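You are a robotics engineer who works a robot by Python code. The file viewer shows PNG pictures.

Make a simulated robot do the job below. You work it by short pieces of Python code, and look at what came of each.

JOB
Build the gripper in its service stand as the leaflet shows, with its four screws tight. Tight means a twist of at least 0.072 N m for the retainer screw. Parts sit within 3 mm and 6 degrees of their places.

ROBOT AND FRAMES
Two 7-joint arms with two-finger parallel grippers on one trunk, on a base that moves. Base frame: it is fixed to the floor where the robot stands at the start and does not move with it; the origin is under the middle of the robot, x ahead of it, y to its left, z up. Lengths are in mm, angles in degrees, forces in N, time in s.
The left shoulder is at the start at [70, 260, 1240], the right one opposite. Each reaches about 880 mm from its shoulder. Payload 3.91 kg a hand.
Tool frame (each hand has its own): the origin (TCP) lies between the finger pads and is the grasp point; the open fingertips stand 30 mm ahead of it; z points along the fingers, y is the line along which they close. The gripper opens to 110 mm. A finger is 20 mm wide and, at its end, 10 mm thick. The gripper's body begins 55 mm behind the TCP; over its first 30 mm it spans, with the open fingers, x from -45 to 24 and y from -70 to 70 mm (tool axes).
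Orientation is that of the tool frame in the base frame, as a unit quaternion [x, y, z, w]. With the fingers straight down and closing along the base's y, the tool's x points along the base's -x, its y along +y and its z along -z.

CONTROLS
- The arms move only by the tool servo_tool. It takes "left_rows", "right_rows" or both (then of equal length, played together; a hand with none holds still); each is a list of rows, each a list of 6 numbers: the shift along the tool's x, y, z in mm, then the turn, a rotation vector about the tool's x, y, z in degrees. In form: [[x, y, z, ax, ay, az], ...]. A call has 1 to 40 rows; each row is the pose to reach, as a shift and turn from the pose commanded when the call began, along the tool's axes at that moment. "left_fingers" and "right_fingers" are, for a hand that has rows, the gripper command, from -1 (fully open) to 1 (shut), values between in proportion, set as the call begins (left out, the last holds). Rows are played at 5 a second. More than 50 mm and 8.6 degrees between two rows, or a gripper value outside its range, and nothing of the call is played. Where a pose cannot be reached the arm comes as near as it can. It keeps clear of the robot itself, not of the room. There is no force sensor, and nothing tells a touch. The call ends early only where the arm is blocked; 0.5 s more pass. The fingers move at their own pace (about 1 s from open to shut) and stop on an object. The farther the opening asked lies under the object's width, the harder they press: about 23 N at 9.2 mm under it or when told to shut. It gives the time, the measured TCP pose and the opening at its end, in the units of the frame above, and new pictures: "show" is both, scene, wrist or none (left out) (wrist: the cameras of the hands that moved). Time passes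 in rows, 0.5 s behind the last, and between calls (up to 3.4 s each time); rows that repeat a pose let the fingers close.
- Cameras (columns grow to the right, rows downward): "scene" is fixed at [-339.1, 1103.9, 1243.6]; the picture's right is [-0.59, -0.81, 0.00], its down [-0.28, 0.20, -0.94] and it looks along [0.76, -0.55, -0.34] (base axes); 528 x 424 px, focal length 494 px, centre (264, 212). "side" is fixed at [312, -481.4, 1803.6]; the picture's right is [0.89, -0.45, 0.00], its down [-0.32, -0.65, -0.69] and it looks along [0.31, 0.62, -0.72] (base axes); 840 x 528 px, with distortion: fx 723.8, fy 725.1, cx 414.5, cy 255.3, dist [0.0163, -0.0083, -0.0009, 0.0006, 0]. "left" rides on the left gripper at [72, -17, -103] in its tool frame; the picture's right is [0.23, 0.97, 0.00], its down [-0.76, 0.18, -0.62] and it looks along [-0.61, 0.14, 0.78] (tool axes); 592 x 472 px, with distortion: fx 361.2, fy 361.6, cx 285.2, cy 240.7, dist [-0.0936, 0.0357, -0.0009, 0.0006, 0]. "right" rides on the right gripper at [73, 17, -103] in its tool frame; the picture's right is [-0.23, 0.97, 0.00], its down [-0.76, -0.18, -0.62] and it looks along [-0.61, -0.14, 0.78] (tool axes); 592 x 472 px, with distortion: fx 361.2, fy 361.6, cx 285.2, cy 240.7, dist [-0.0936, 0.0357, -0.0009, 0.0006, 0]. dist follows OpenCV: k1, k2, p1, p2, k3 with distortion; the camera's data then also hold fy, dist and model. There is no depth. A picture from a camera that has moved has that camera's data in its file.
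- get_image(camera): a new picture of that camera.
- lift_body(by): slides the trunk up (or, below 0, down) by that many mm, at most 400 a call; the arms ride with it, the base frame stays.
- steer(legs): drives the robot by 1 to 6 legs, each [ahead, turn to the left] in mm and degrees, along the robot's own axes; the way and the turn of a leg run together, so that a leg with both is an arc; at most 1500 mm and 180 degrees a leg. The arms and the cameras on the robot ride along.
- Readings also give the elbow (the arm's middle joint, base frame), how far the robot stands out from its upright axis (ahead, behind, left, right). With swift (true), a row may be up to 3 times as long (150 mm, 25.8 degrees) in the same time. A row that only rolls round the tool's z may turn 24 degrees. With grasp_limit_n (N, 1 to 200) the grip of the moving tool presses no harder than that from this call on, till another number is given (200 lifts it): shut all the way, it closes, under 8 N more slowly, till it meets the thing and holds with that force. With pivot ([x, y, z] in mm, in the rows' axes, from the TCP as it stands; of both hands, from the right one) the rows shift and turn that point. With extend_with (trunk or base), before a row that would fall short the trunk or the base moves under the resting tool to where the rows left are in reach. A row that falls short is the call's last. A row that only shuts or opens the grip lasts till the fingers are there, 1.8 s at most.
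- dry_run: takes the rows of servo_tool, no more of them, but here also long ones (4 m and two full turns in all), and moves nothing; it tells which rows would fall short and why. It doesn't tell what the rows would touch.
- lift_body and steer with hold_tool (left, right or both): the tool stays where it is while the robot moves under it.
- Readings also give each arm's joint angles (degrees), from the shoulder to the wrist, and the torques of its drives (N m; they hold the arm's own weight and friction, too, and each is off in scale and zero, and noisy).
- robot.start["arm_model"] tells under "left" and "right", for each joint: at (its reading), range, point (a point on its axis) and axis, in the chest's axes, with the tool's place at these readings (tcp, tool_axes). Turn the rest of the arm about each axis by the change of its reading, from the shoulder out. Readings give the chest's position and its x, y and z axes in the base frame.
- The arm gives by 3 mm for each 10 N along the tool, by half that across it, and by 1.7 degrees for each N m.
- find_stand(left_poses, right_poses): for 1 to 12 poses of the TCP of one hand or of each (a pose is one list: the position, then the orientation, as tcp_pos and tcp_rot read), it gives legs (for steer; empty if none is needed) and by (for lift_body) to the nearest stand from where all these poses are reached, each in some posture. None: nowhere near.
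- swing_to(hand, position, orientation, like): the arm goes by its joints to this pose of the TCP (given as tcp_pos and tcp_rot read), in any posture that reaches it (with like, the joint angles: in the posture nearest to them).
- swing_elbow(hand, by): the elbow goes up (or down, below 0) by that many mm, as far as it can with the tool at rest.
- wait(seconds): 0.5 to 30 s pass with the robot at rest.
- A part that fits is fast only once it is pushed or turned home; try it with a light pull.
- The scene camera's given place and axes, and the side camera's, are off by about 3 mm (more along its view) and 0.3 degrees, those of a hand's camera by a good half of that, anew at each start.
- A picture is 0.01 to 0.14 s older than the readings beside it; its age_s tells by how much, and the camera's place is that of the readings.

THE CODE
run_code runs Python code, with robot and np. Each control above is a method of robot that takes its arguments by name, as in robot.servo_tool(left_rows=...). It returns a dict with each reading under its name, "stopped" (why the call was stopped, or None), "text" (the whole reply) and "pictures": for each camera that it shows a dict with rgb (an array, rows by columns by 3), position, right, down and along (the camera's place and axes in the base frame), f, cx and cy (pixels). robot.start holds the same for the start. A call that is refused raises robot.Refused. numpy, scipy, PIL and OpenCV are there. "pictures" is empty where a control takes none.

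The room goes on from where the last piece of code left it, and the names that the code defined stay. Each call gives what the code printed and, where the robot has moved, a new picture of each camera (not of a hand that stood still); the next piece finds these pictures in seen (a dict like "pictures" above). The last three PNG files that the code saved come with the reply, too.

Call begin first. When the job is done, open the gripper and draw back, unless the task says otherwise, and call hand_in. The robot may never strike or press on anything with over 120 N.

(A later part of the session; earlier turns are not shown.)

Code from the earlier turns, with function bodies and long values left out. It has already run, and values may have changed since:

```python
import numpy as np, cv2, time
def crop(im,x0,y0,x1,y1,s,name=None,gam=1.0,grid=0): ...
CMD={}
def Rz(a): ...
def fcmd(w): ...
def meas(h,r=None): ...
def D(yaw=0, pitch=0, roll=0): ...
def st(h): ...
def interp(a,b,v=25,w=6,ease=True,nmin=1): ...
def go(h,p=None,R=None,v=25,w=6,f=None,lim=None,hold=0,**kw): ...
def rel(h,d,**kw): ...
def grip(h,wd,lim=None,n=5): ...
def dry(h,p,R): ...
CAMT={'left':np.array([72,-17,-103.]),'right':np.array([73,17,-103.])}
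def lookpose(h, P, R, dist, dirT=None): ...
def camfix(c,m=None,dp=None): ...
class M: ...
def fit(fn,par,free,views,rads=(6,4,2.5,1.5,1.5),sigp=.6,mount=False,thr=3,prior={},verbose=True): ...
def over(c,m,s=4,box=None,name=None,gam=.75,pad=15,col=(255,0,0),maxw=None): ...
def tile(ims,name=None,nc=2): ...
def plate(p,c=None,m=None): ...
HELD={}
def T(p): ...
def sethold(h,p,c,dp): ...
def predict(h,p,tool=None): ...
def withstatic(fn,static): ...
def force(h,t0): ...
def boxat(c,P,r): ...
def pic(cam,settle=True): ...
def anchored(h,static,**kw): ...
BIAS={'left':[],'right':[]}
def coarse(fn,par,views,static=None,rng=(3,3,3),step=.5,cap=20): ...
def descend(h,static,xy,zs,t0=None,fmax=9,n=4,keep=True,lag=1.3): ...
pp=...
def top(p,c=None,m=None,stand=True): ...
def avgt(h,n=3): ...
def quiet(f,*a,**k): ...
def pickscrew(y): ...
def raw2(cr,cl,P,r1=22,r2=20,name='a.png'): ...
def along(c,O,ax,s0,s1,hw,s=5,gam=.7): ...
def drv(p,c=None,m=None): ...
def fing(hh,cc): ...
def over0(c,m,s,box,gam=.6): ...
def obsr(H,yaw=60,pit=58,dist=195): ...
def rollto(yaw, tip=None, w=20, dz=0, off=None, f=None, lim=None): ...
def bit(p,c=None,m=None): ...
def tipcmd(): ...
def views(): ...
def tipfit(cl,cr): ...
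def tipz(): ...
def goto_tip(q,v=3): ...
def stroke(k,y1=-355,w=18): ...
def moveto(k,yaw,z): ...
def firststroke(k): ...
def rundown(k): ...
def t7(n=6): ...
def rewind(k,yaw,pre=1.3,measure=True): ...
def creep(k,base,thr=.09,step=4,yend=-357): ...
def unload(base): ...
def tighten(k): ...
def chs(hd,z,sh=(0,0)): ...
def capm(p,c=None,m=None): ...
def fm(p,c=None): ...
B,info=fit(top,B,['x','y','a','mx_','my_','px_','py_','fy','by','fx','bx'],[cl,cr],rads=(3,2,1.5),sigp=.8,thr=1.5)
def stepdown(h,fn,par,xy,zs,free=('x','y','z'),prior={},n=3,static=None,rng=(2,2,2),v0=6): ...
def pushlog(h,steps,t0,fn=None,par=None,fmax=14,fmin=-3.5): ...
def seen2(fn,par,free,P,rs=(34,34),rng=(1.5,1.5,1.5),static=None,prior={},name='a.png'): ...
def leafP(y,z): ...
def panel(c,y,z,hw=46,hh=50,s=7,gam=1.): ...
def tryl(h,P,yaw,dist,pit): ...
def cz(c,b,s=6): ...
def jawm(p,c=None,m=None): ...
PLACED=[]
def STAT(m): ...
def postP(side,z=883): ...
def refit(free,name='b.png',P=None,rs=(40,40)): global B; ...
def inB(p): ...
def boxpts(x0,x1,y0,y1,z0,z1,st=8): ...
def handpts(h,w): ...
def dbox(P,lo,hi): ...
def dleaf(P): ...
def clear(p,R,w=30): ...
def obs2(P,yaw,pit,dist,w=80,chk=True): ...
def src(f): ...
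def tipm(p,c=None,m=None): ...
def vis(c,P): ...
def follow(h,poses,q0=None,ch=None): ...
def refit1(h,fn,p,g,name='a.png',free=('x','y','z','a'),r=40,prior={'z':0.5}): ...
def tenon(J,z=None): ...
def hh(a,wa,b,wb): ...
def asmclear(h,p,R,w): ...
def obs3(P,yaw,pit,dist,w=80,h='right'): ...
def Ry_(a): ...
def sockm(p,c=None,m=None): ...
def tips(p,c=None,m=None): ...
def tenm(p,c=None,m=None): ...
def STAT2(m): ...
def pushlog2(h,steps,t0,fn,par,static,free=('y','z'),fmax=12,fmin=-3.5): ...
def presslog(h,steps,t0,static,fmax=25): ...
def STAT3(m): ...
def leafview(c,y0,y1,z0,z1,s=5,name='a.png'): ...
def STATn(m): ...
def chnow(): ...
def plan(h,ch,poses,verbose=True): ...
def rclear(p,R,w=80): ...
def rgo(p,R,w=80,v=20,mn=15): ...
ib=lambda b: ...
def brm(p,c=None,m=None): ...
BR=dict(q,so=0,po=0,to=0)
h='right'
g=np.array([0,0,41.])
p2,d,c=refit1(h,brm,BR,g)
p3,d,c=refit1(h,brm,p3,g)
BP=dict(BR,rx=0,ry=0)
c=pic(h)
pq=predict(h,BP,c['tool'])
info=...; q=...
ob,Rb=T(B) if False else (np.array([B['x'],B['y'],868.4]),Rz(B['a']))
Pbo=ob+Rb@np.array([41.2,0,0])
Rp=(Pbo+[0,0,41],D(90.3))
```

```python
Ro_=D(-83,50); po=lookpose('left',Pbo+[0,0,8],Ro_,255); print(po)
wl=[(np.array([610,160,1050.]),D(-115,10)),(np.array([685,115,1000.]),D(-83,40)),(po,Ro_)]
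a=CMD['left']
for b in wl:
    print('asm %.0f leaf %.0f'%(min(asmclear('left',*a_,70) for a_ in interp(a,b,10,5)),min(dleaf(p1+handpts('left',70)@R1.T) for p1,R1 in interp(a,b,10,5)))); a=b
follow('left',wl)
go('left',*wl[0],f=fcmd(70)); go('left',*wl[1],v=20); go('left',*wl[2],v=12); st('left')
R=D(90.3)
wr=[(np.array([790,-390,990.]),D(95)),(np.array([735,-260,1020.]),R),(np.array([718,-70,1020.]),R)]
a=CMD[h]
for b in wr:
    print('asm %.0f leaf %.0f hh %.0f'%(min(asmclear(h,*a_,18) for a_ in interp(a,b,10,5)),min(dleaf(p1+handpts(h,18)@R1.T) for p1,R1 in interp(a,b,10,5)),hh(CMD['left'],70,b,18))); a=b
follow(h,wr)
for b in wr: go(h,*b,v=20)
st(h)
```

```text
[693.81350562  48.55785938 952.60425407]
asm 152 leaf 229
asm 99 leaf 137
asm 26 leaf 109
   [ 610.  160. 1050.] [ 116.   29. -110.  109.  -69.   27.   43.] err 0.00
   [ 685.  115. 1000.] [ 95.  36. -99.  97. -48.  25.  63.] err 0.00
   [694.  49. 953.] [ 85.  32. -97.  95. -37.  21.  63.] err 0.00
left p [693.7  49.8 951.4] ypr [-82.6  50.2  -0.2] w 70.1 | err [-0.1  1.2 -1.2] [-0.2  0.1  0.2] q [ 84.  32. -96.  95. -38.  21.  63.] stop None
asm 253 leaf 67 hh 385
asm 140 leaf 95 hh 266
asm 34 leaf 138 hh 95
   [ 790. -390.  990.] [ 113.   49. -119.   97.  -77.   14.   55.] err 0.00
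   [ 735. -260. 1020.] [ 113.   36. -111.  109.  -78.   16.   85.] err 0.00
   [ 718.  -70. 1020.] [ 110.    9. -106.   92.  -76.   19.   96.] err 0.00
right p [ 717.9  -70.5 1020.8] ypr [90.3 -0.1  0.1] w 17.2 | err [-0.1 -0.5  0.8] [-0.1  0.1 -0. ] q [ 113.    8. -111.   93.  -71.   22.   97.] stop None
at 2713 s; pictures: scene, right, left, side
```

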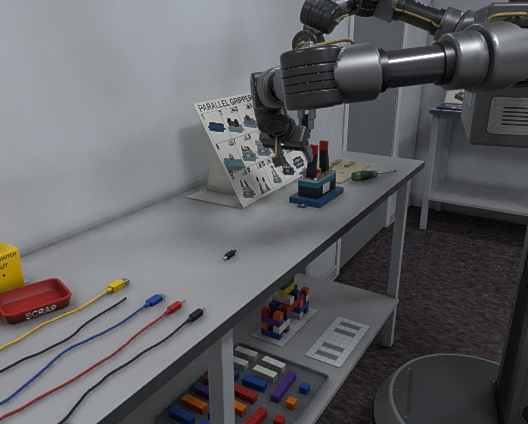

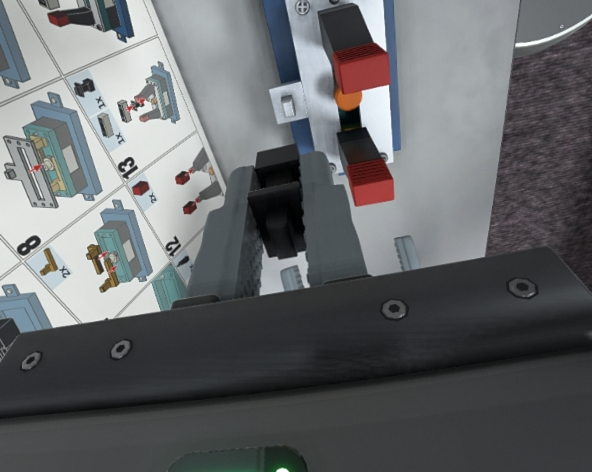

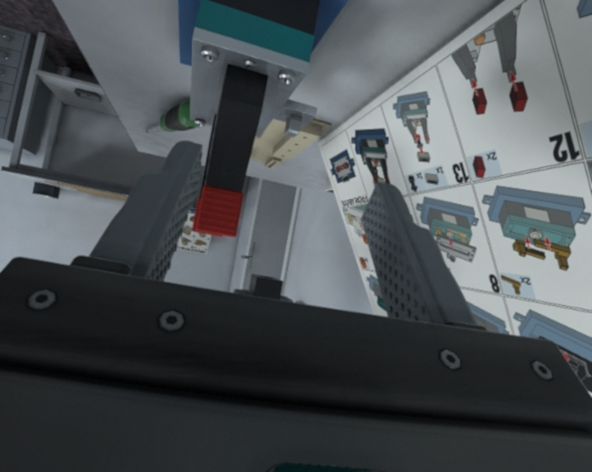

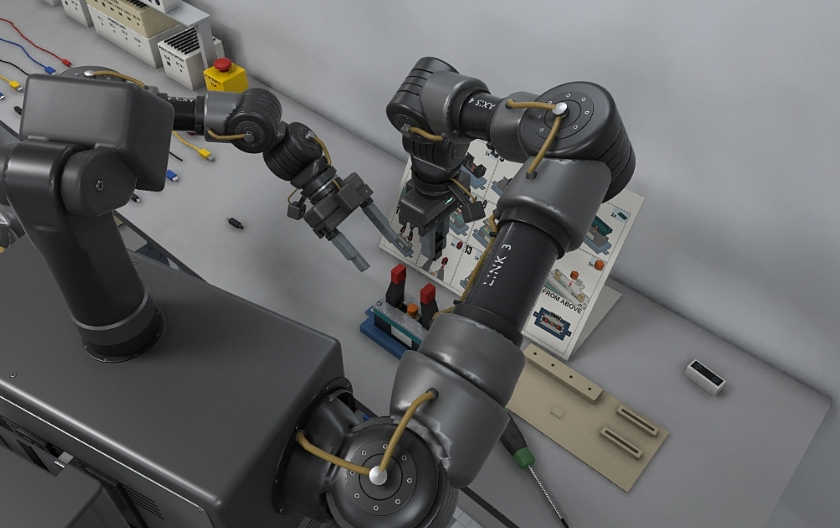

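```python
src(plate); print(pp)
go(h,np.array([717,-58,965.]),R,v=12); V=[anchored(h,STAT),anchored('left',STAT)]
go(h,np.array([716.5,-60,942.]),R,v=8); V.append(anchored(h,STAT)); st(h)
BIAS[h]=[V[-1]['tool'][0]-CMD[h][0]]; print(BIAS[h])
m=M(); STAT(m)
tile([over(c,m,s=9,box=boxat(c,Pbo+[0,0,5],26),gam=.8) for c in V],'a.png',nc=3)
```

```text
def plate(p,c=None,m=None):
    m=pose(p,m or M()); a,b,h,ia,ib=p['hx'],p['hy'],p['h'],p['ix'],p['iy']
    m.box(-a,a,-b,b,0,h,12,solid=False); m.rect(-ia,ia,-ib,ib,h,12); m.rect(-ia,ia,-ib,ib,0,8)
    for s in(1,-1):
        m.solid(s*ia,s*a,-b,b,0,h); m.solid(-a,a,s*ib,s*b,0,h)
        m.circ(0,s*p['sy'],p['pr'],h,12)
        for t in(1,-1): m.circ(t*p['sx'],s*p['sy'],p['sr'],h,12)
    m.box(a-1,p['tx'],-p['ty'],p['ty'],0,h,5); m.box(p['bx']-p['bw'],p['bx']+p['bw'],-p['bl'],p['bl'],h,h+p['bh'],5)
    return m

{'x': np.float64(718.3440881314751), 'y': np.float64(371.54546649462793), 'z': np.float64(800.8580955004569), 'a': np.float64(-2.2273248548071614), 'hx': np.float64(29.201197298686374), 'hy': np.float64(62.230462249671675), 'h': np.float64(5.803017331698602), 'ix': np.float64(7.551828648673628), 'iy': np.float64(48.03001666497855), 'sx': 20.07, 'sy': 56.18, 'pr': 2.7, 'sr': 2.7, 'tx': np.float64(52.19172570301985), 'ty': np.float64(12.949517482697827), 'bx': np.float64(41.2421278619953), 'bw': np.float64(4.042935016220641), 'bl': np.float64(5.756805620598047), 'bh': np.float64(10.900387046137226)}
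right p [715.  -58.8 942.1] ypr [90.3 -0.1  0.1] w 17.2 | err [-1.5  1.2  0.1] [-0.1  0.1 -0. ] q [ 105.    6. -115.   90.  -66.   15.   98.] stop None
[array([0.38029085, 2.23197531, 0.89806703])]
at 2718 s; pictures: scene, right, side, a.png
```

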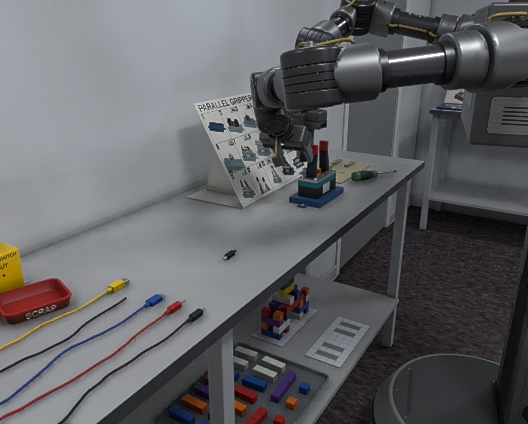

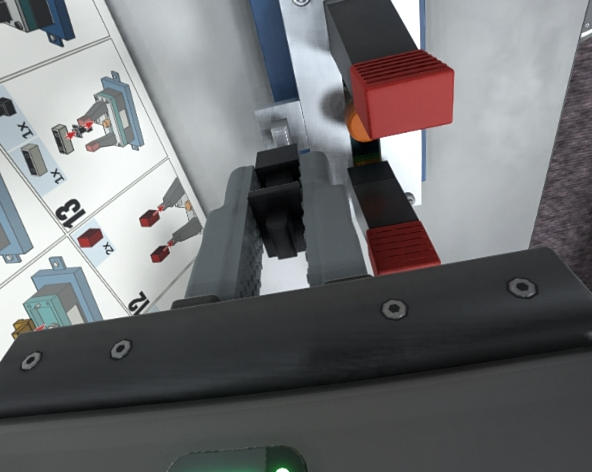

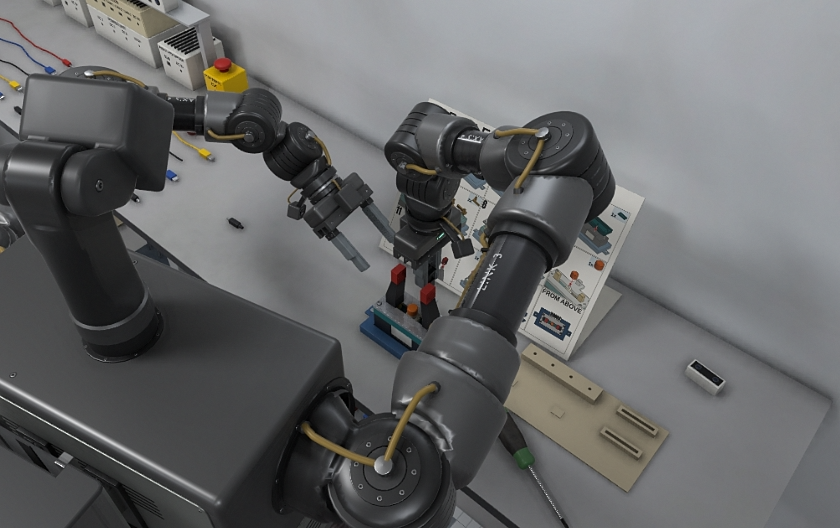

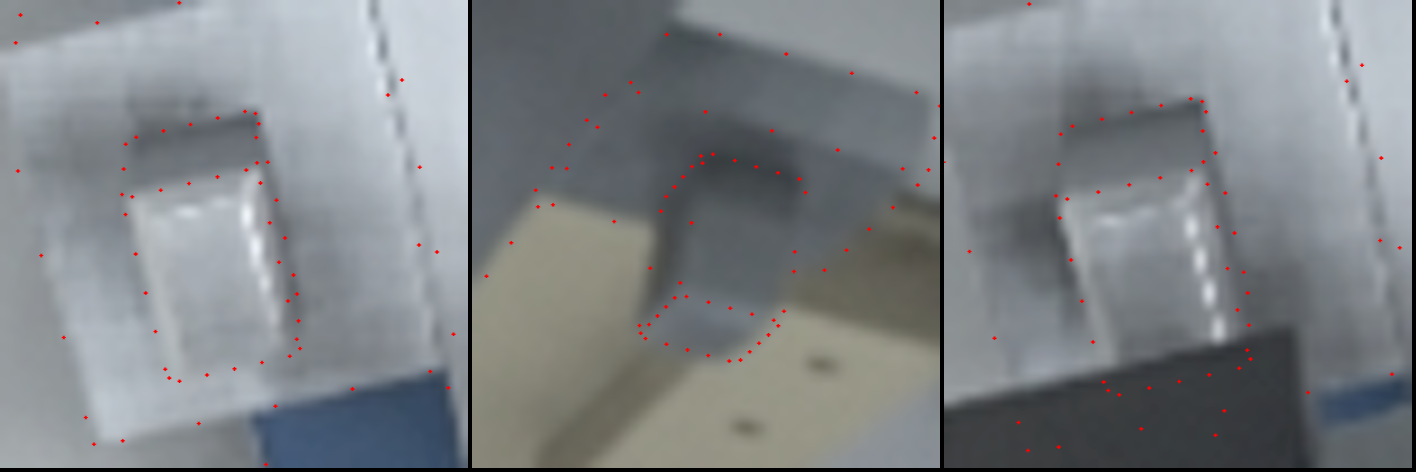

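```python
p,info=stepdown(h,brm,BP,Pbo,[892,886,882.5,881.3],free=('x','y','z'),rng=None,v0=4,n=3)
F_=withstatic(brm,STAT)
tile([over(c,F_(p),s=s_,box=boxat(c,Pbo+[0,0,22],r_),gam=.55) for c,s_,r_ in zip(info['cams'],(6,10),(58,35))],'a.png')
```

```text
err [ 0.6  -0.71 -1.95] a 0.39 tilt 0.02 0.05 held [-0.21  0.06 41.14] bias [ 1.08  1.48 -0.84]
   err [-0.57 -1.29 -1.49] a 0.43 tilt -0.09 0.14 held [-0.16  0.08 41.03] bias [ 0.29  0.69 -1.57]
   err [-0.67 -0.25 -1.41] a 0.45 tilt -0.10 0.06 held [-0.14  0.07 41.02] bias [-0.04  1.33 -1.97]
   err [-1.03  0.87 -0.39] a 0.39 tilt 0.05 0.11 held [-0.16  0.09 41.08] bias [-0.49  2.   -1.84]
at 2726 s; pictures: scene, right, side, a.png
```

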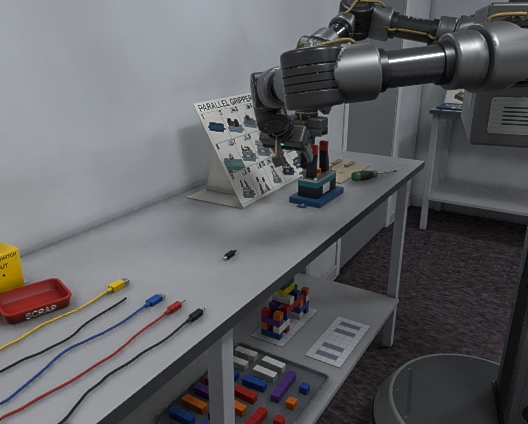

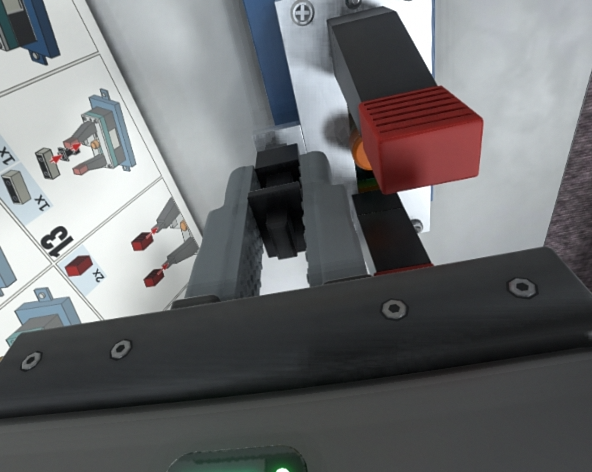

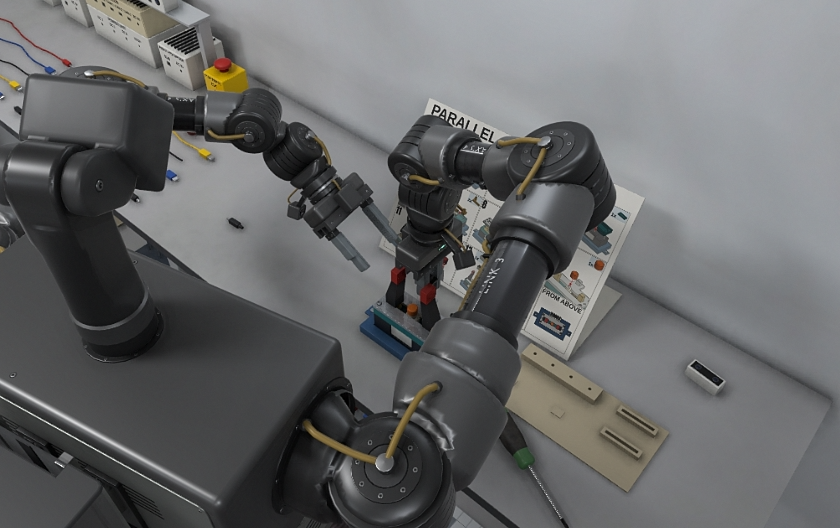

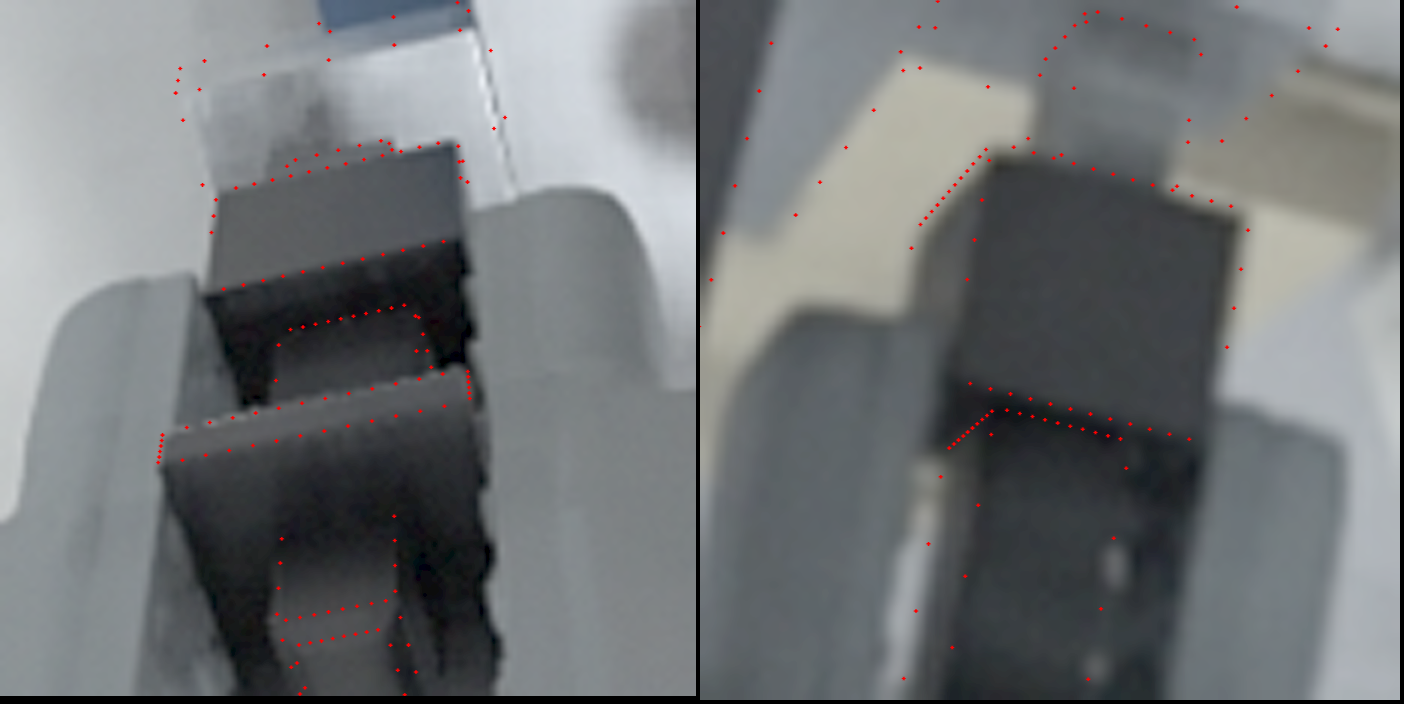

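```python
p,info=stepdown(h,brm,BP,Pbo,[881,880.6],free=('x','y','z'),rng=None,v0=2,n=3)
t0=avgt(h,3)
ok,q,c=descend(h,STAT,Pbo,[879.3,878,876.5,874.5],t0,fmax=7,n=3,lag=1.8)
print(ok); raw2(pic('right'),pic('left'),Pbo+[0,0,12],45,30)
```

```text
err [ 0.81  0.64 -0.5 ] a 0.47 tilt -0.06 0.16 held [-0.16  0.08 41.1 ] bias [ 0.85  2.03 -2.25]
   err [ 0.6  -1.86  3.29] a 0.36 tilt 0.02 0.04 held [ 0.24  0.23 40.28] bias [0.88 0.32 0.45]
  z 879.3 err [0.06 0.22 0.1 ] F [-1.5 -1.2  2.3]
  z 878.0 err [-0.71 -0.17 -0.99] F [ 0.3 -0.4 -0.8]
  z 876.5 err [ 0.3  -1.83  2.36] F [-1.2 -0.7  0.1]
False
at 2734 s; pictures: scene, right, side, a.png
```

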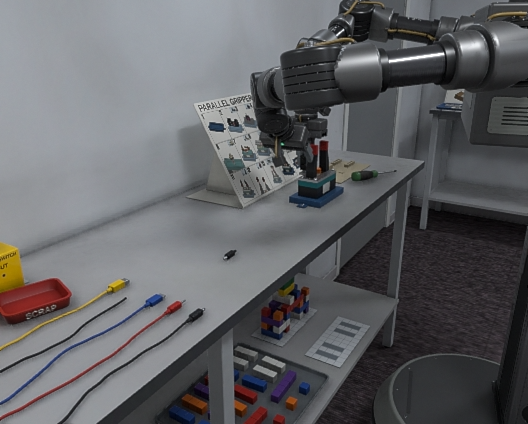

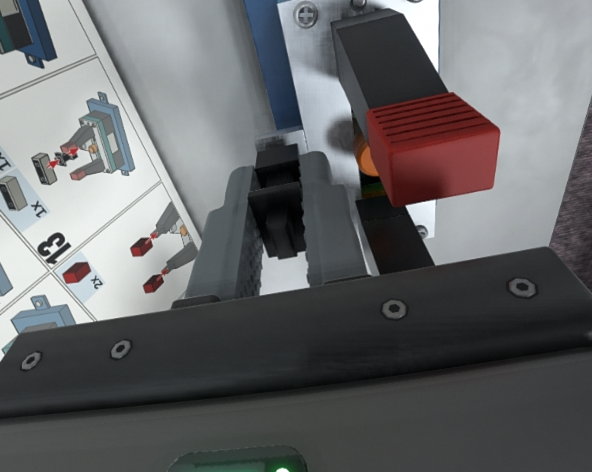

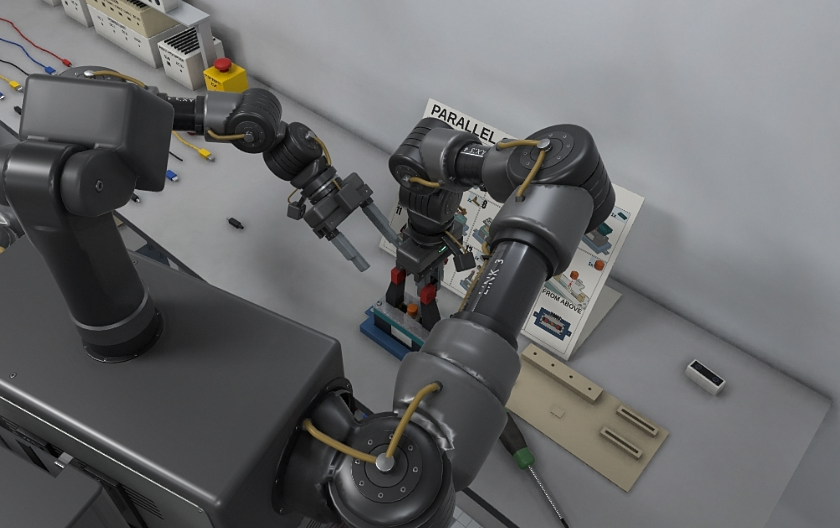

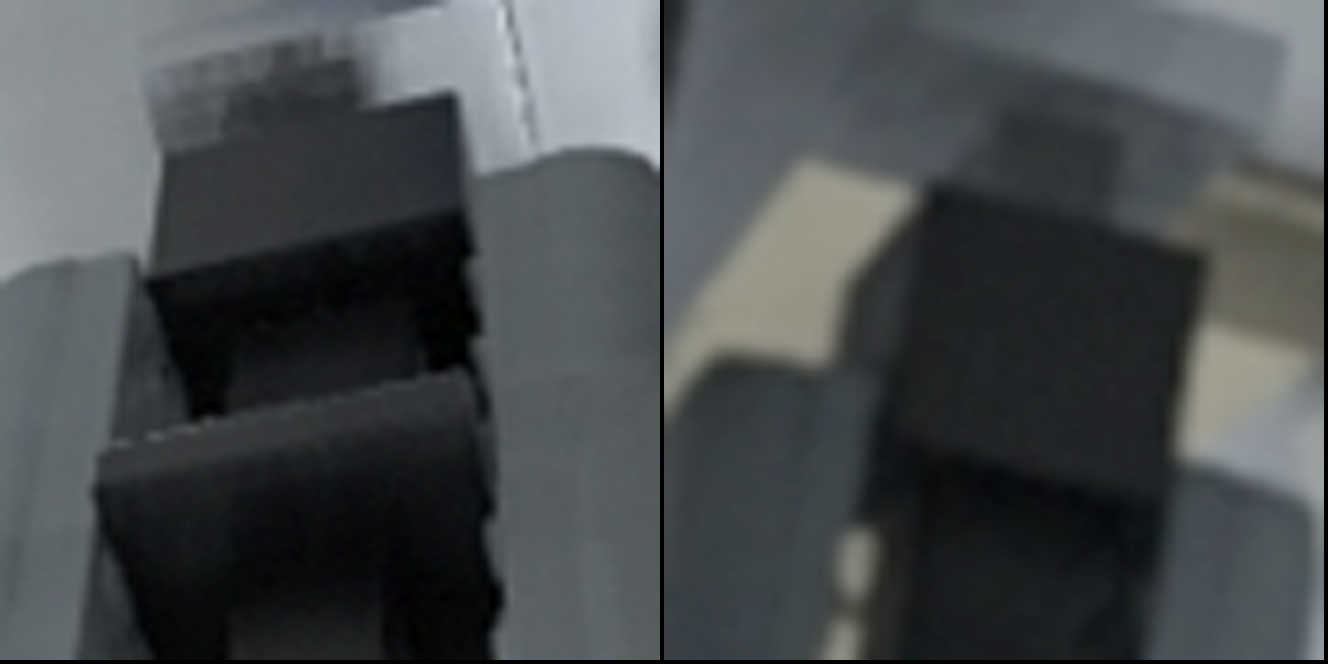

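```python
HELD[h]=(np.array([-0.16,0.08,41.08]),HELD[h][1])
def lsee(fn,par,static,guess,free=('x','z'),name=None,r=35):
    cl=anchored('left',static); p0=dict(par,x=guess[0],y=guess[1],z=guess[2],a=0.4,rx=0,ry=0)
    p0=quiet(coarse,fn,p0,[cl],static,(1.5,0,3)); F_=withstatic(fn,static)
    p,info=fit(F_,p0,list(free),[cl],rads=(2.5,2,1.5),thr=1.5,sigp=.05,verbose=False)
    if name: over(info['cams'][0],F_(p),s=10,box=boxat(cl,np.array(guess)+[0,0,10],r),gam=.55,name=name)
    return T(p)[0]
st(h); print(CMD[h][0]+CMD[h][1]@HELD[h][0],force(h,t0))
print(lsee(brm,BP,STAT,[Pbo[0],Pbo[1],876.5],name='a.png'))
```

```text
right p [716.4 -64.6 918.2] ypr [90.4 -0.1  0.1] w 17.2 | err [ 0.4 -0.7  0.1] [-0.1  0.1  0.1] q [ 102.    6. -116.   90.  -65.   12.   97.] stop None
[715.90632291 -63.73886939 876.98756376] [-1.05251177 -0.97195983 -0.98266808]
[716.54261086 -62.84366644 875.57879432]
at 2735 s; pictures: scene, side, a.png
```

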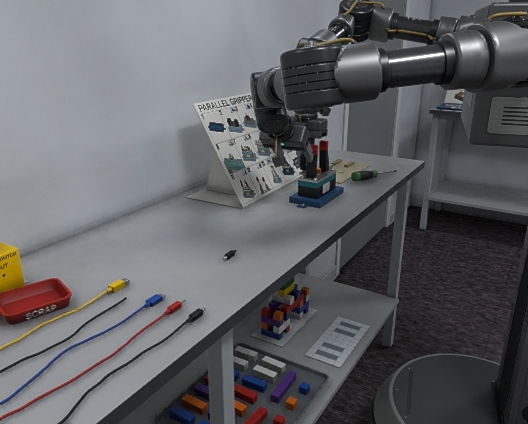

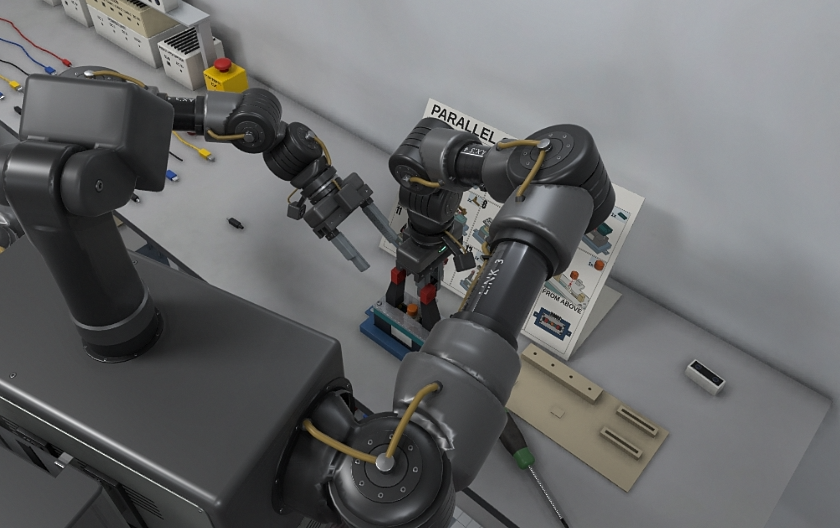

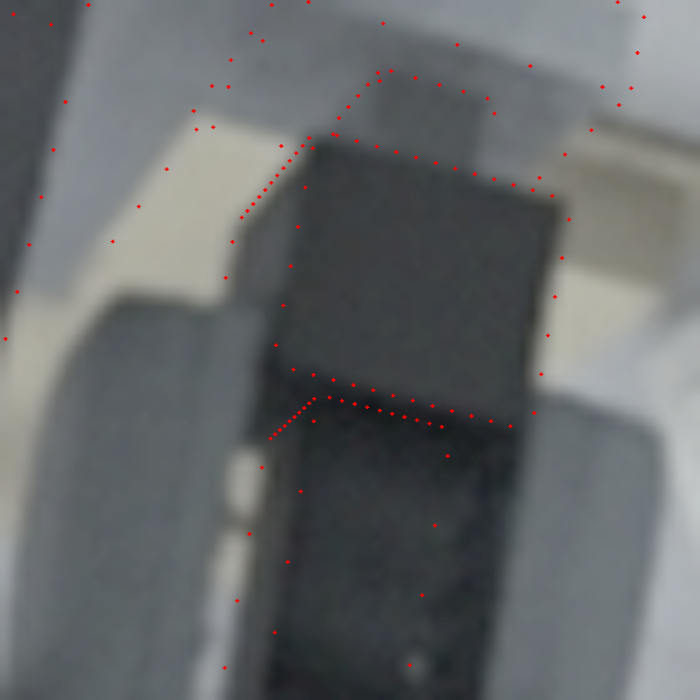

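```python
def pushlog3(h,steps,t0,fn,par,static,xy,z0,fmax=11,fmin=-3.0,zmin=860):
    z=z0
    for dz in steps:
        d=np.array([0,0,dz]) if np.isscalar(dz) else np.array(dz)
        rel(h,d,v=1); F=force(h,t0); s=lsee(fn,par,static,[xy[0],xy[1],max(zmin,z+(d[2] if abs(F[2])<3 else 0))]); F=(F+force(h,t0))/2; z=s[2]
        p_,R_=meas(h)
        print('   cmd %.1f'%(CMD[h][0]+CMD[h][1]@HELD[h][0])[2],'read',(p_+R_@HELD[h][0]).round(1),'F',F.round(1),'seen',s.round(2))
        if F[2]>fmax or F[2]<fmin: break
    return z
z=pushlog3(h,[-2,-2,-1.5,-1.5,-1.5,-1.5,-1.5,-1.5,-1],t0,brm,BP,STAT,Pbo,875.6,zmin=868.4)
raw2(pic('right'),pic('left'),Pbo+[0,0,8],45,30)
```

```text
cmd 875.0 read [716.1 -64.9 875.9] F [-1.5 -0.8 -0.2] seen [716.59 -62.84 874.55]
   cmd 873.0 read [716.4 -63.4 871.8] F [-0.4 -0.8  0.8] seen [716.27 -62.84 870.62]
   cmd 871.5 read [716.4 -63.4 871.8] F [-1.5 -0.5 -0.4] seen [716.25 -62.84 870.62]
   cmd 870.0 read [715.1 -65.2 871.5] F [-0.8 -0.3 -0.5] seen [716.26 -62.84 868.91]
   cmd 868.5 read [716.6 -64.1 870.2] F [-1.1 -0.9  3.4] seen [715.83 -62.84 868.36]
   cmd 867.0 read [716.6 -64.1 870.2] F [-0.9 -1.2  7.6] seen [715.75 -62.84 868.29]
   cmd 865.5 read [716.6 -64.1 870.2] F [-0.6 -1.8  8.4] seen [715.77 -62.84 868.11]
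   cmd 864.0 read [716.7 -64.2 870.2] F [-0.7 -1.4 13. ] seen [715.73 -62.84 868.26]
at 2745 s; pictures: scene, right, side, a.png
```

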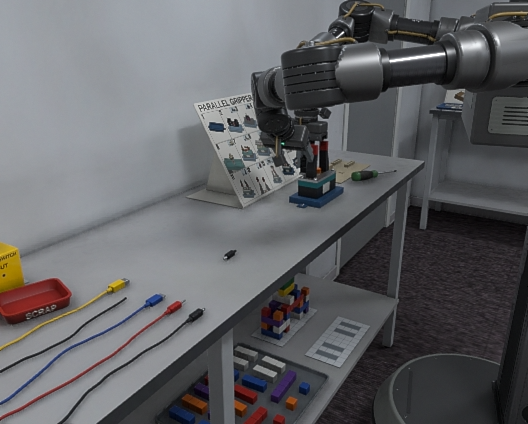

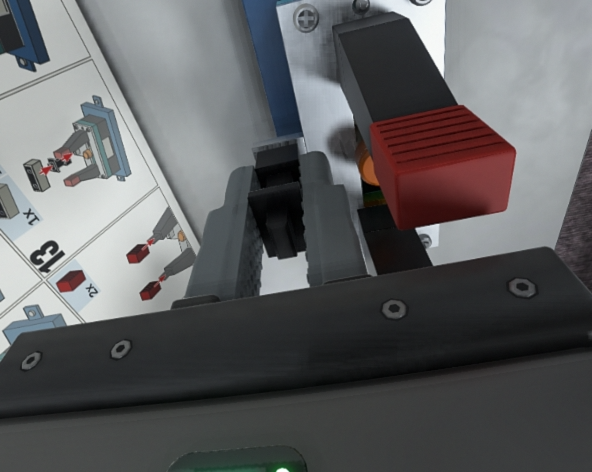

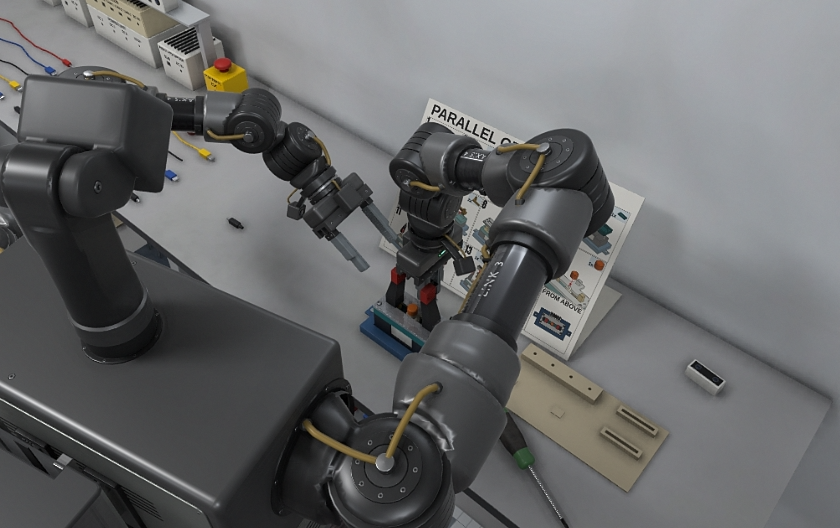

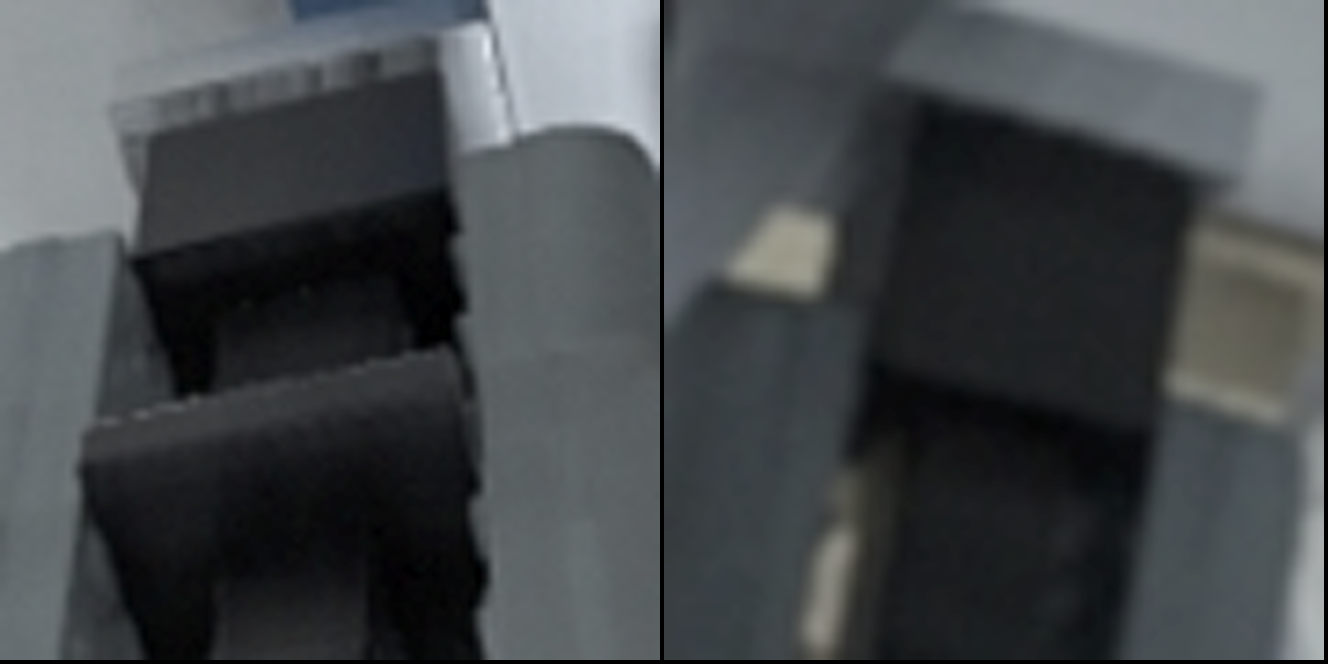

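```python
z=pushlog3(h,[3,2,1,0.8,0.7,0.6,0.6],t0,brm,BP,STAT,Pbo,868.4,fmax=20,fmin=-3.3,zmin=868.4)
raw2(pic('right'),pic('left'),Pbo+[0,0,8],45,30)
```

```text
cmd 867.0 read [716.7 -64.1 870.2] F [-0.2 -1.5  6. ] seen [715.78 -62.84 868.19]
   cmd 869.0 read [716.6 -64.1 870.2] F [ 1.6 -1.6  2.3] seen [715.74 -62.84 868.4 ]
   cmd 870.0 read [716.7 -64.1 870.2] F [-0.1 -0.6 -1. ] seen [715.77 -62.84 868.42]
   cmd 870.8 read [714.5 -62.9 869.1] F [ 1.3 -0.3 -3.7] seen [715.64 -62.84 868.98]
at 2750 s; pictures: scene, side, a.png
```

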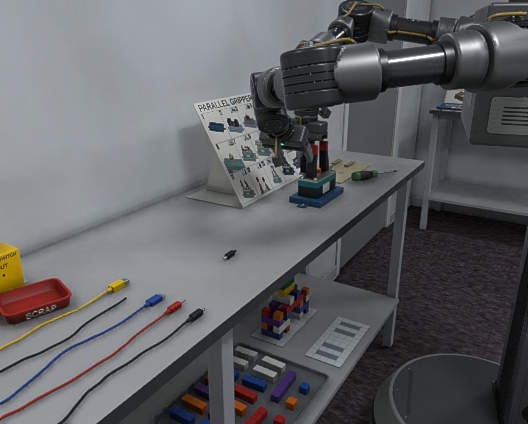

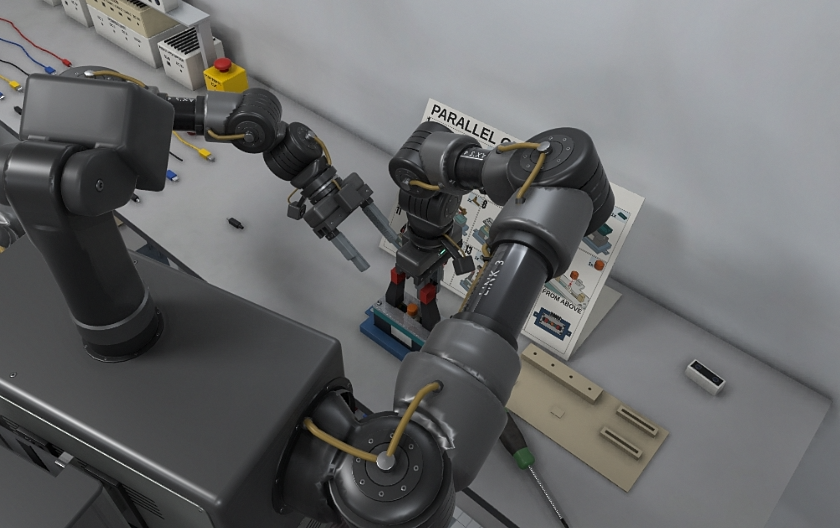

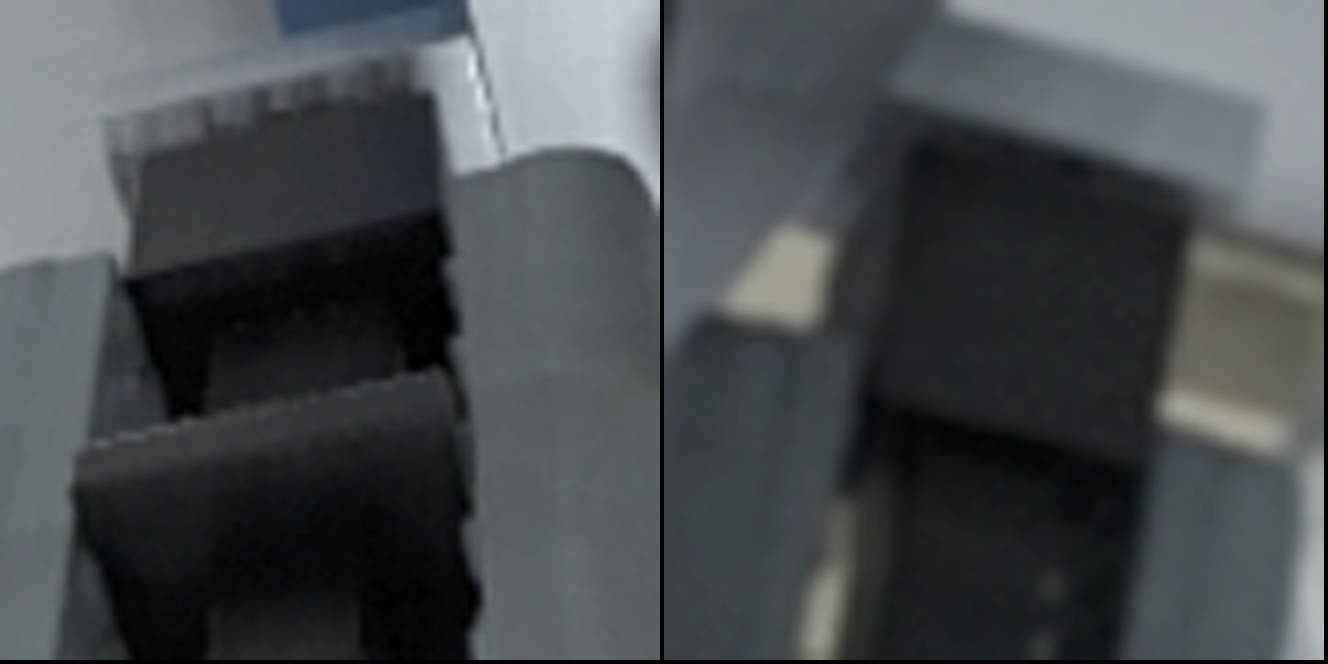

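```python
z=pushlog3(h,[0.6],t0,brm,BP,STAT,Pbo,869,fmax=20,fmin=-6,zmin=868.4)
z=pushlog3(h,[[0.4,0,-2.5],-2,-2],t0,brm,BP,STAT,Pbo,868.4,fmax=9,fmin=-9,zmin=868.4)
z=pushlog3(h,[3,1],t0,brm,BP,STAT,Pbo,868.4,fmax=20,fmin=2.5,zmin=868.4)
grip(h,22); grip(h,28); st(h)
rel(h,[0,0,20],v=6); rel(h,[0,0,32],v=10); st(h)
BRP=seen2(brm,dict(BP,x=Pbo[0],y=Pbo[1],z=868.4,a=0.35),('x','y','z','a','rx','ry'),Pbo+[0,0,28],rs=(60,50),prior={'a':2,'rx':1,'ry':1}); print(inB(BRP))
```

```text
cmd 871.4 read [714.8 -63.  871.8] F [ 1.  -0.3 -1.6] seen [715.81 -62.84 870.21]
   cmd 868.9 read [716.  -63.3 869. ] F [-2.   1.   1.4] seen [716.35 -62.84 868.25]
   cmd 866.9 read [715.5 -64.9 870.1] F [-2.4  0.   6.5] seen [716.02 -62.84 867.85]
   cmd 864.9 read [715.4 -65.  870.1] F [-1.6 -0.8 10.9] seen [716.1  -62.84 867.84]
   cmd 867.9 read [715.3 -64.9 870.2] F [-2.3 -0.8  4.5] seen [716.32 -62.84 868.02]
   cmd 868.9 read [715.1 -65.  870.2] F [-2.1  0.7  2.1] seen [716.33 -62.84 868.11]
right p [716.3 -62.8 910.4] ypr [90.3 -0.2 -0.3] w 28.6 | err [-0.1  1.1  0.4] [-0.2 -0.3  0. ] q [ 101.    6. -116.   90.  -65.   11.   97.] stop None
right p [715.4 -62.5 963.4] ypr [90.3 -0.2 -0.3] w 28.6 | err [-1.   1.4  1.4] [-0.2 -0.3  0. ] q [ 107.    6. -114.   92.  -68.   16.   98.] stop None
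  coarse [0. 0. 0.]
x=716.10(0.12) y=-62.37(0.21) z=868.32(0.11) a=0.33(0.33) rx=0.56(0.28) ry=0.22(0.17) | n 1208 med 0.39
[ 40.97   0.47 868.32]
at 2765 s; pictures: scene, right, side, a.png
```

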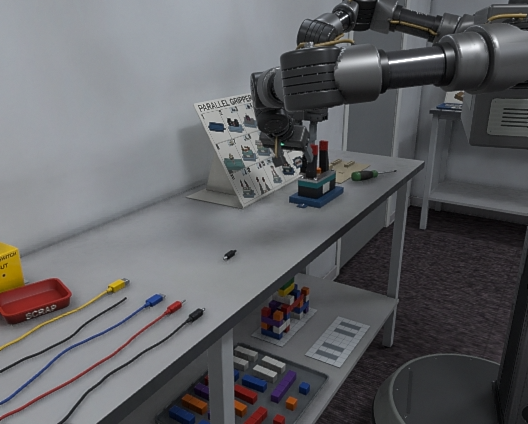

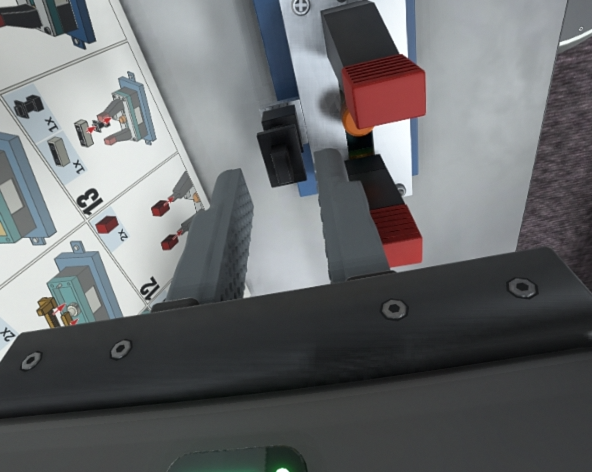

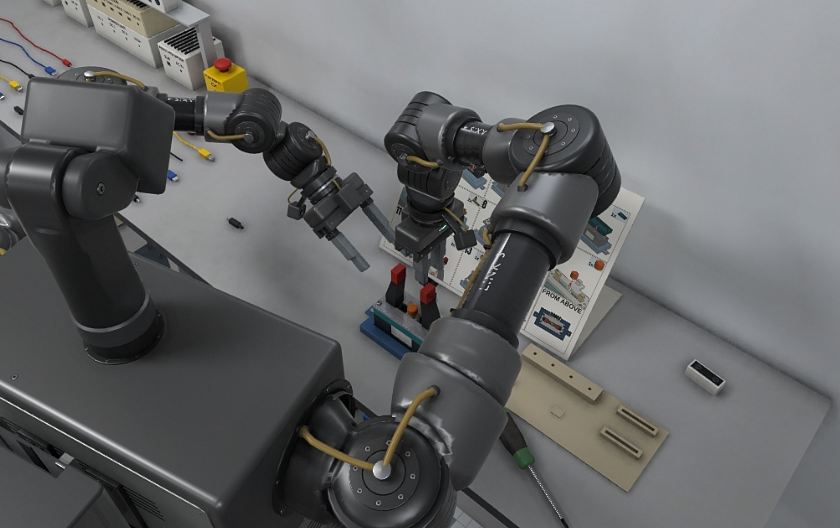

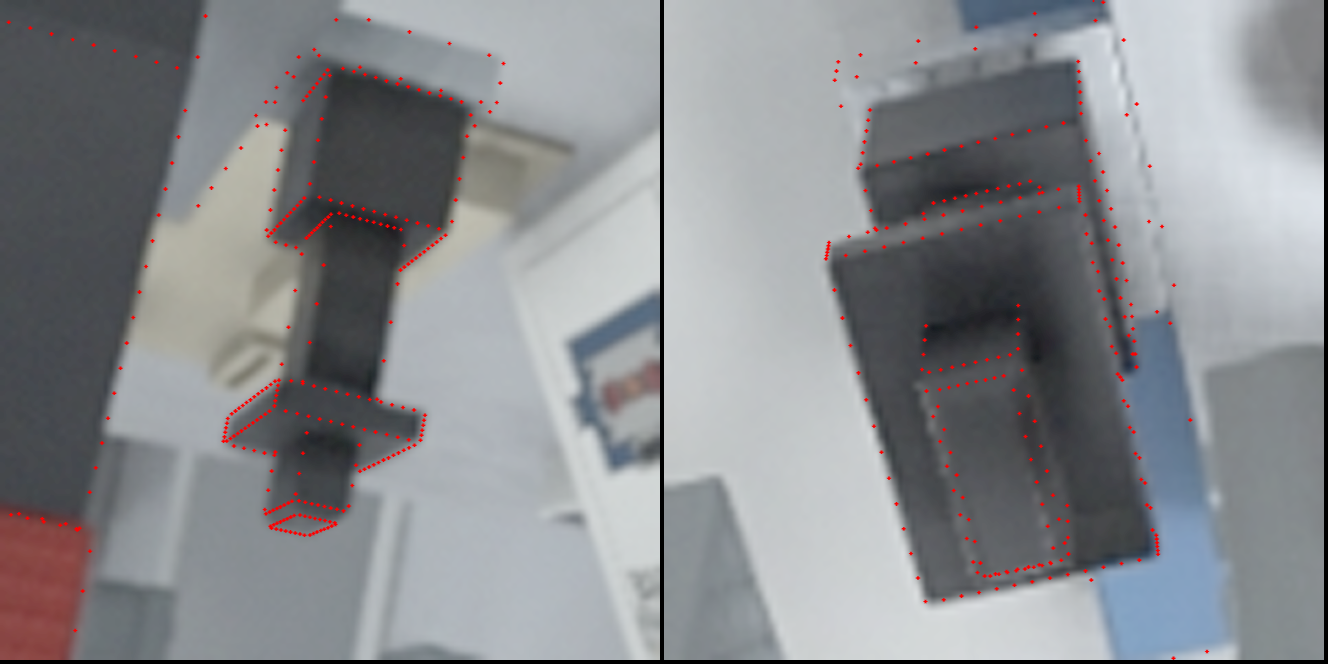

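```python
PLACED.append((brm,BRP))
R=D(90.3)
go(h,np.array([718,-66,1020.]),R,v=15); go(h,np.array([740,-280,1020.]),R); go(h,np.array([800,-420,960.]),D(70,10),f=fcmd(90))
Pc=np.array([914,-480,812.]); CV=[]
def rclear(p,R,w=80):
    P=p+handpts('right',w)@R.T
    return min(1025-P[:,0].max(),dleaf(P),P[:,2].min()-830,asmclear('right',p,R,w))
ps_=[]
for yaw,pit,dist in ((25,22,205),(60,25,205),(100,25,205)):
    R=D(yaw,pit); p_=lookpose(h,Pc,R,dist); print(p_.round(0),rclear(p_,R,90),dry(h,p_,R)[:40]); follow(h,[(p_,R)]); ps_.append((p_,R))
```

```text
[ 885. -489.  895.] 33.55253442945286 every row is in reach
   [ 885. -489.  895.] [  98.   61. -119.   82.  -48.    3.  102.] err 0.00
[ 894. -508.  893.] 32.00937657142754 every row is in reach
   [ 894. -508.  893.] [  97.   58. -123.   65.  -44.   28.   61.] err 0.00
[ 916. -515.  893.] 25.813134142133208 right hand would fall short: row 1 (row 
   [ 916. -515.  893.] [  88.   36. -146.   22.  -44.   74.   19.] err 4.32
at 2771 s; pictures: scene, right, side
```

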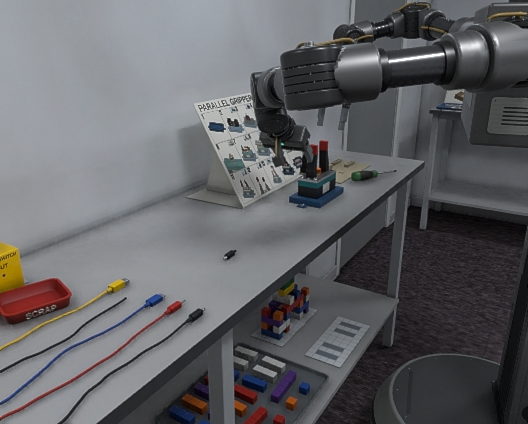

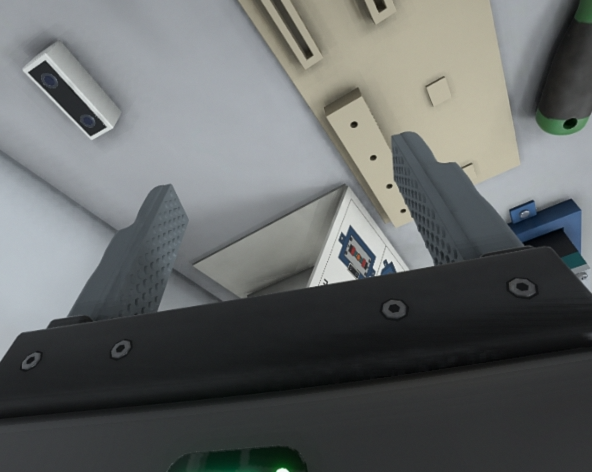

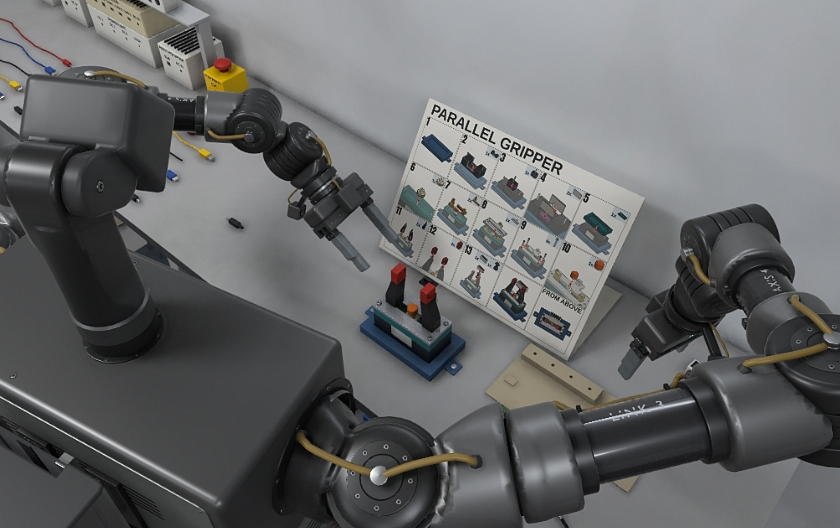

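```python
CV=[]
for p_,R in ps_[:2]+[(np.array([914,-490,895.]),D(88,3))]:
    rgo(p_,R,90); st(h); CV.append(pic(h))
def cz2(c,b,s=6):
    im=np.ascontiguousarray(crop(c,*b,s,gam=1.2)); x0,y0,x1,y1=b
    for x in range((x0//10+1)*10,x1,10):
        X=int((x-x0+.5)*s); cv2.line(im,(X,0),(X,8),(255,0,0),1); cv2.putText(im,str(x),(X-12,20),0,.4,(255,0,0),1)
    for y in range((y0//10+1)*10,y1,10):
        Y=int((y-y0+.5)*s); cv2.line(im,(0,Y),(8,Y),(255,0,0),1); cv2.putText(im,str(y),(10,Y+4),0,.4,(255,0,0),1)
    return im
tile([cz2(c,ib(boxat(camfix(c),Pc,66)),5) for c in CV],'a.png',nc=2)
```

```text
right p [ 884.4 -488.6  895.8] ypr [25.1 21.9 -0.2] w 90.2 | err [-0.7  0.8  0.7] [-0.2 -0.   0. ] q [  96.   61. -117.   81.  -47.    2.  101.] stop None
right p [ 893.6 -509.   893.5] ypr [60.2 25.  -0.3] w 90.2 | err [-0.1 -1.   0.1] [-0.1 -0.2  0.1] q [  96.   58. -122.   65.  -43.   28.   61.] stop None
right p [ 913.1 -489.5  895.9] ypr [88.2  3.  -0.3] w 90.2 | err [-0.9  0.5  0.9] [-0.  -0.3  0.2] q [  96.   37. -131.   44.  -64.   32.   28.] stop None
at 2779 s; pictures: scene, right, side, a.png
```

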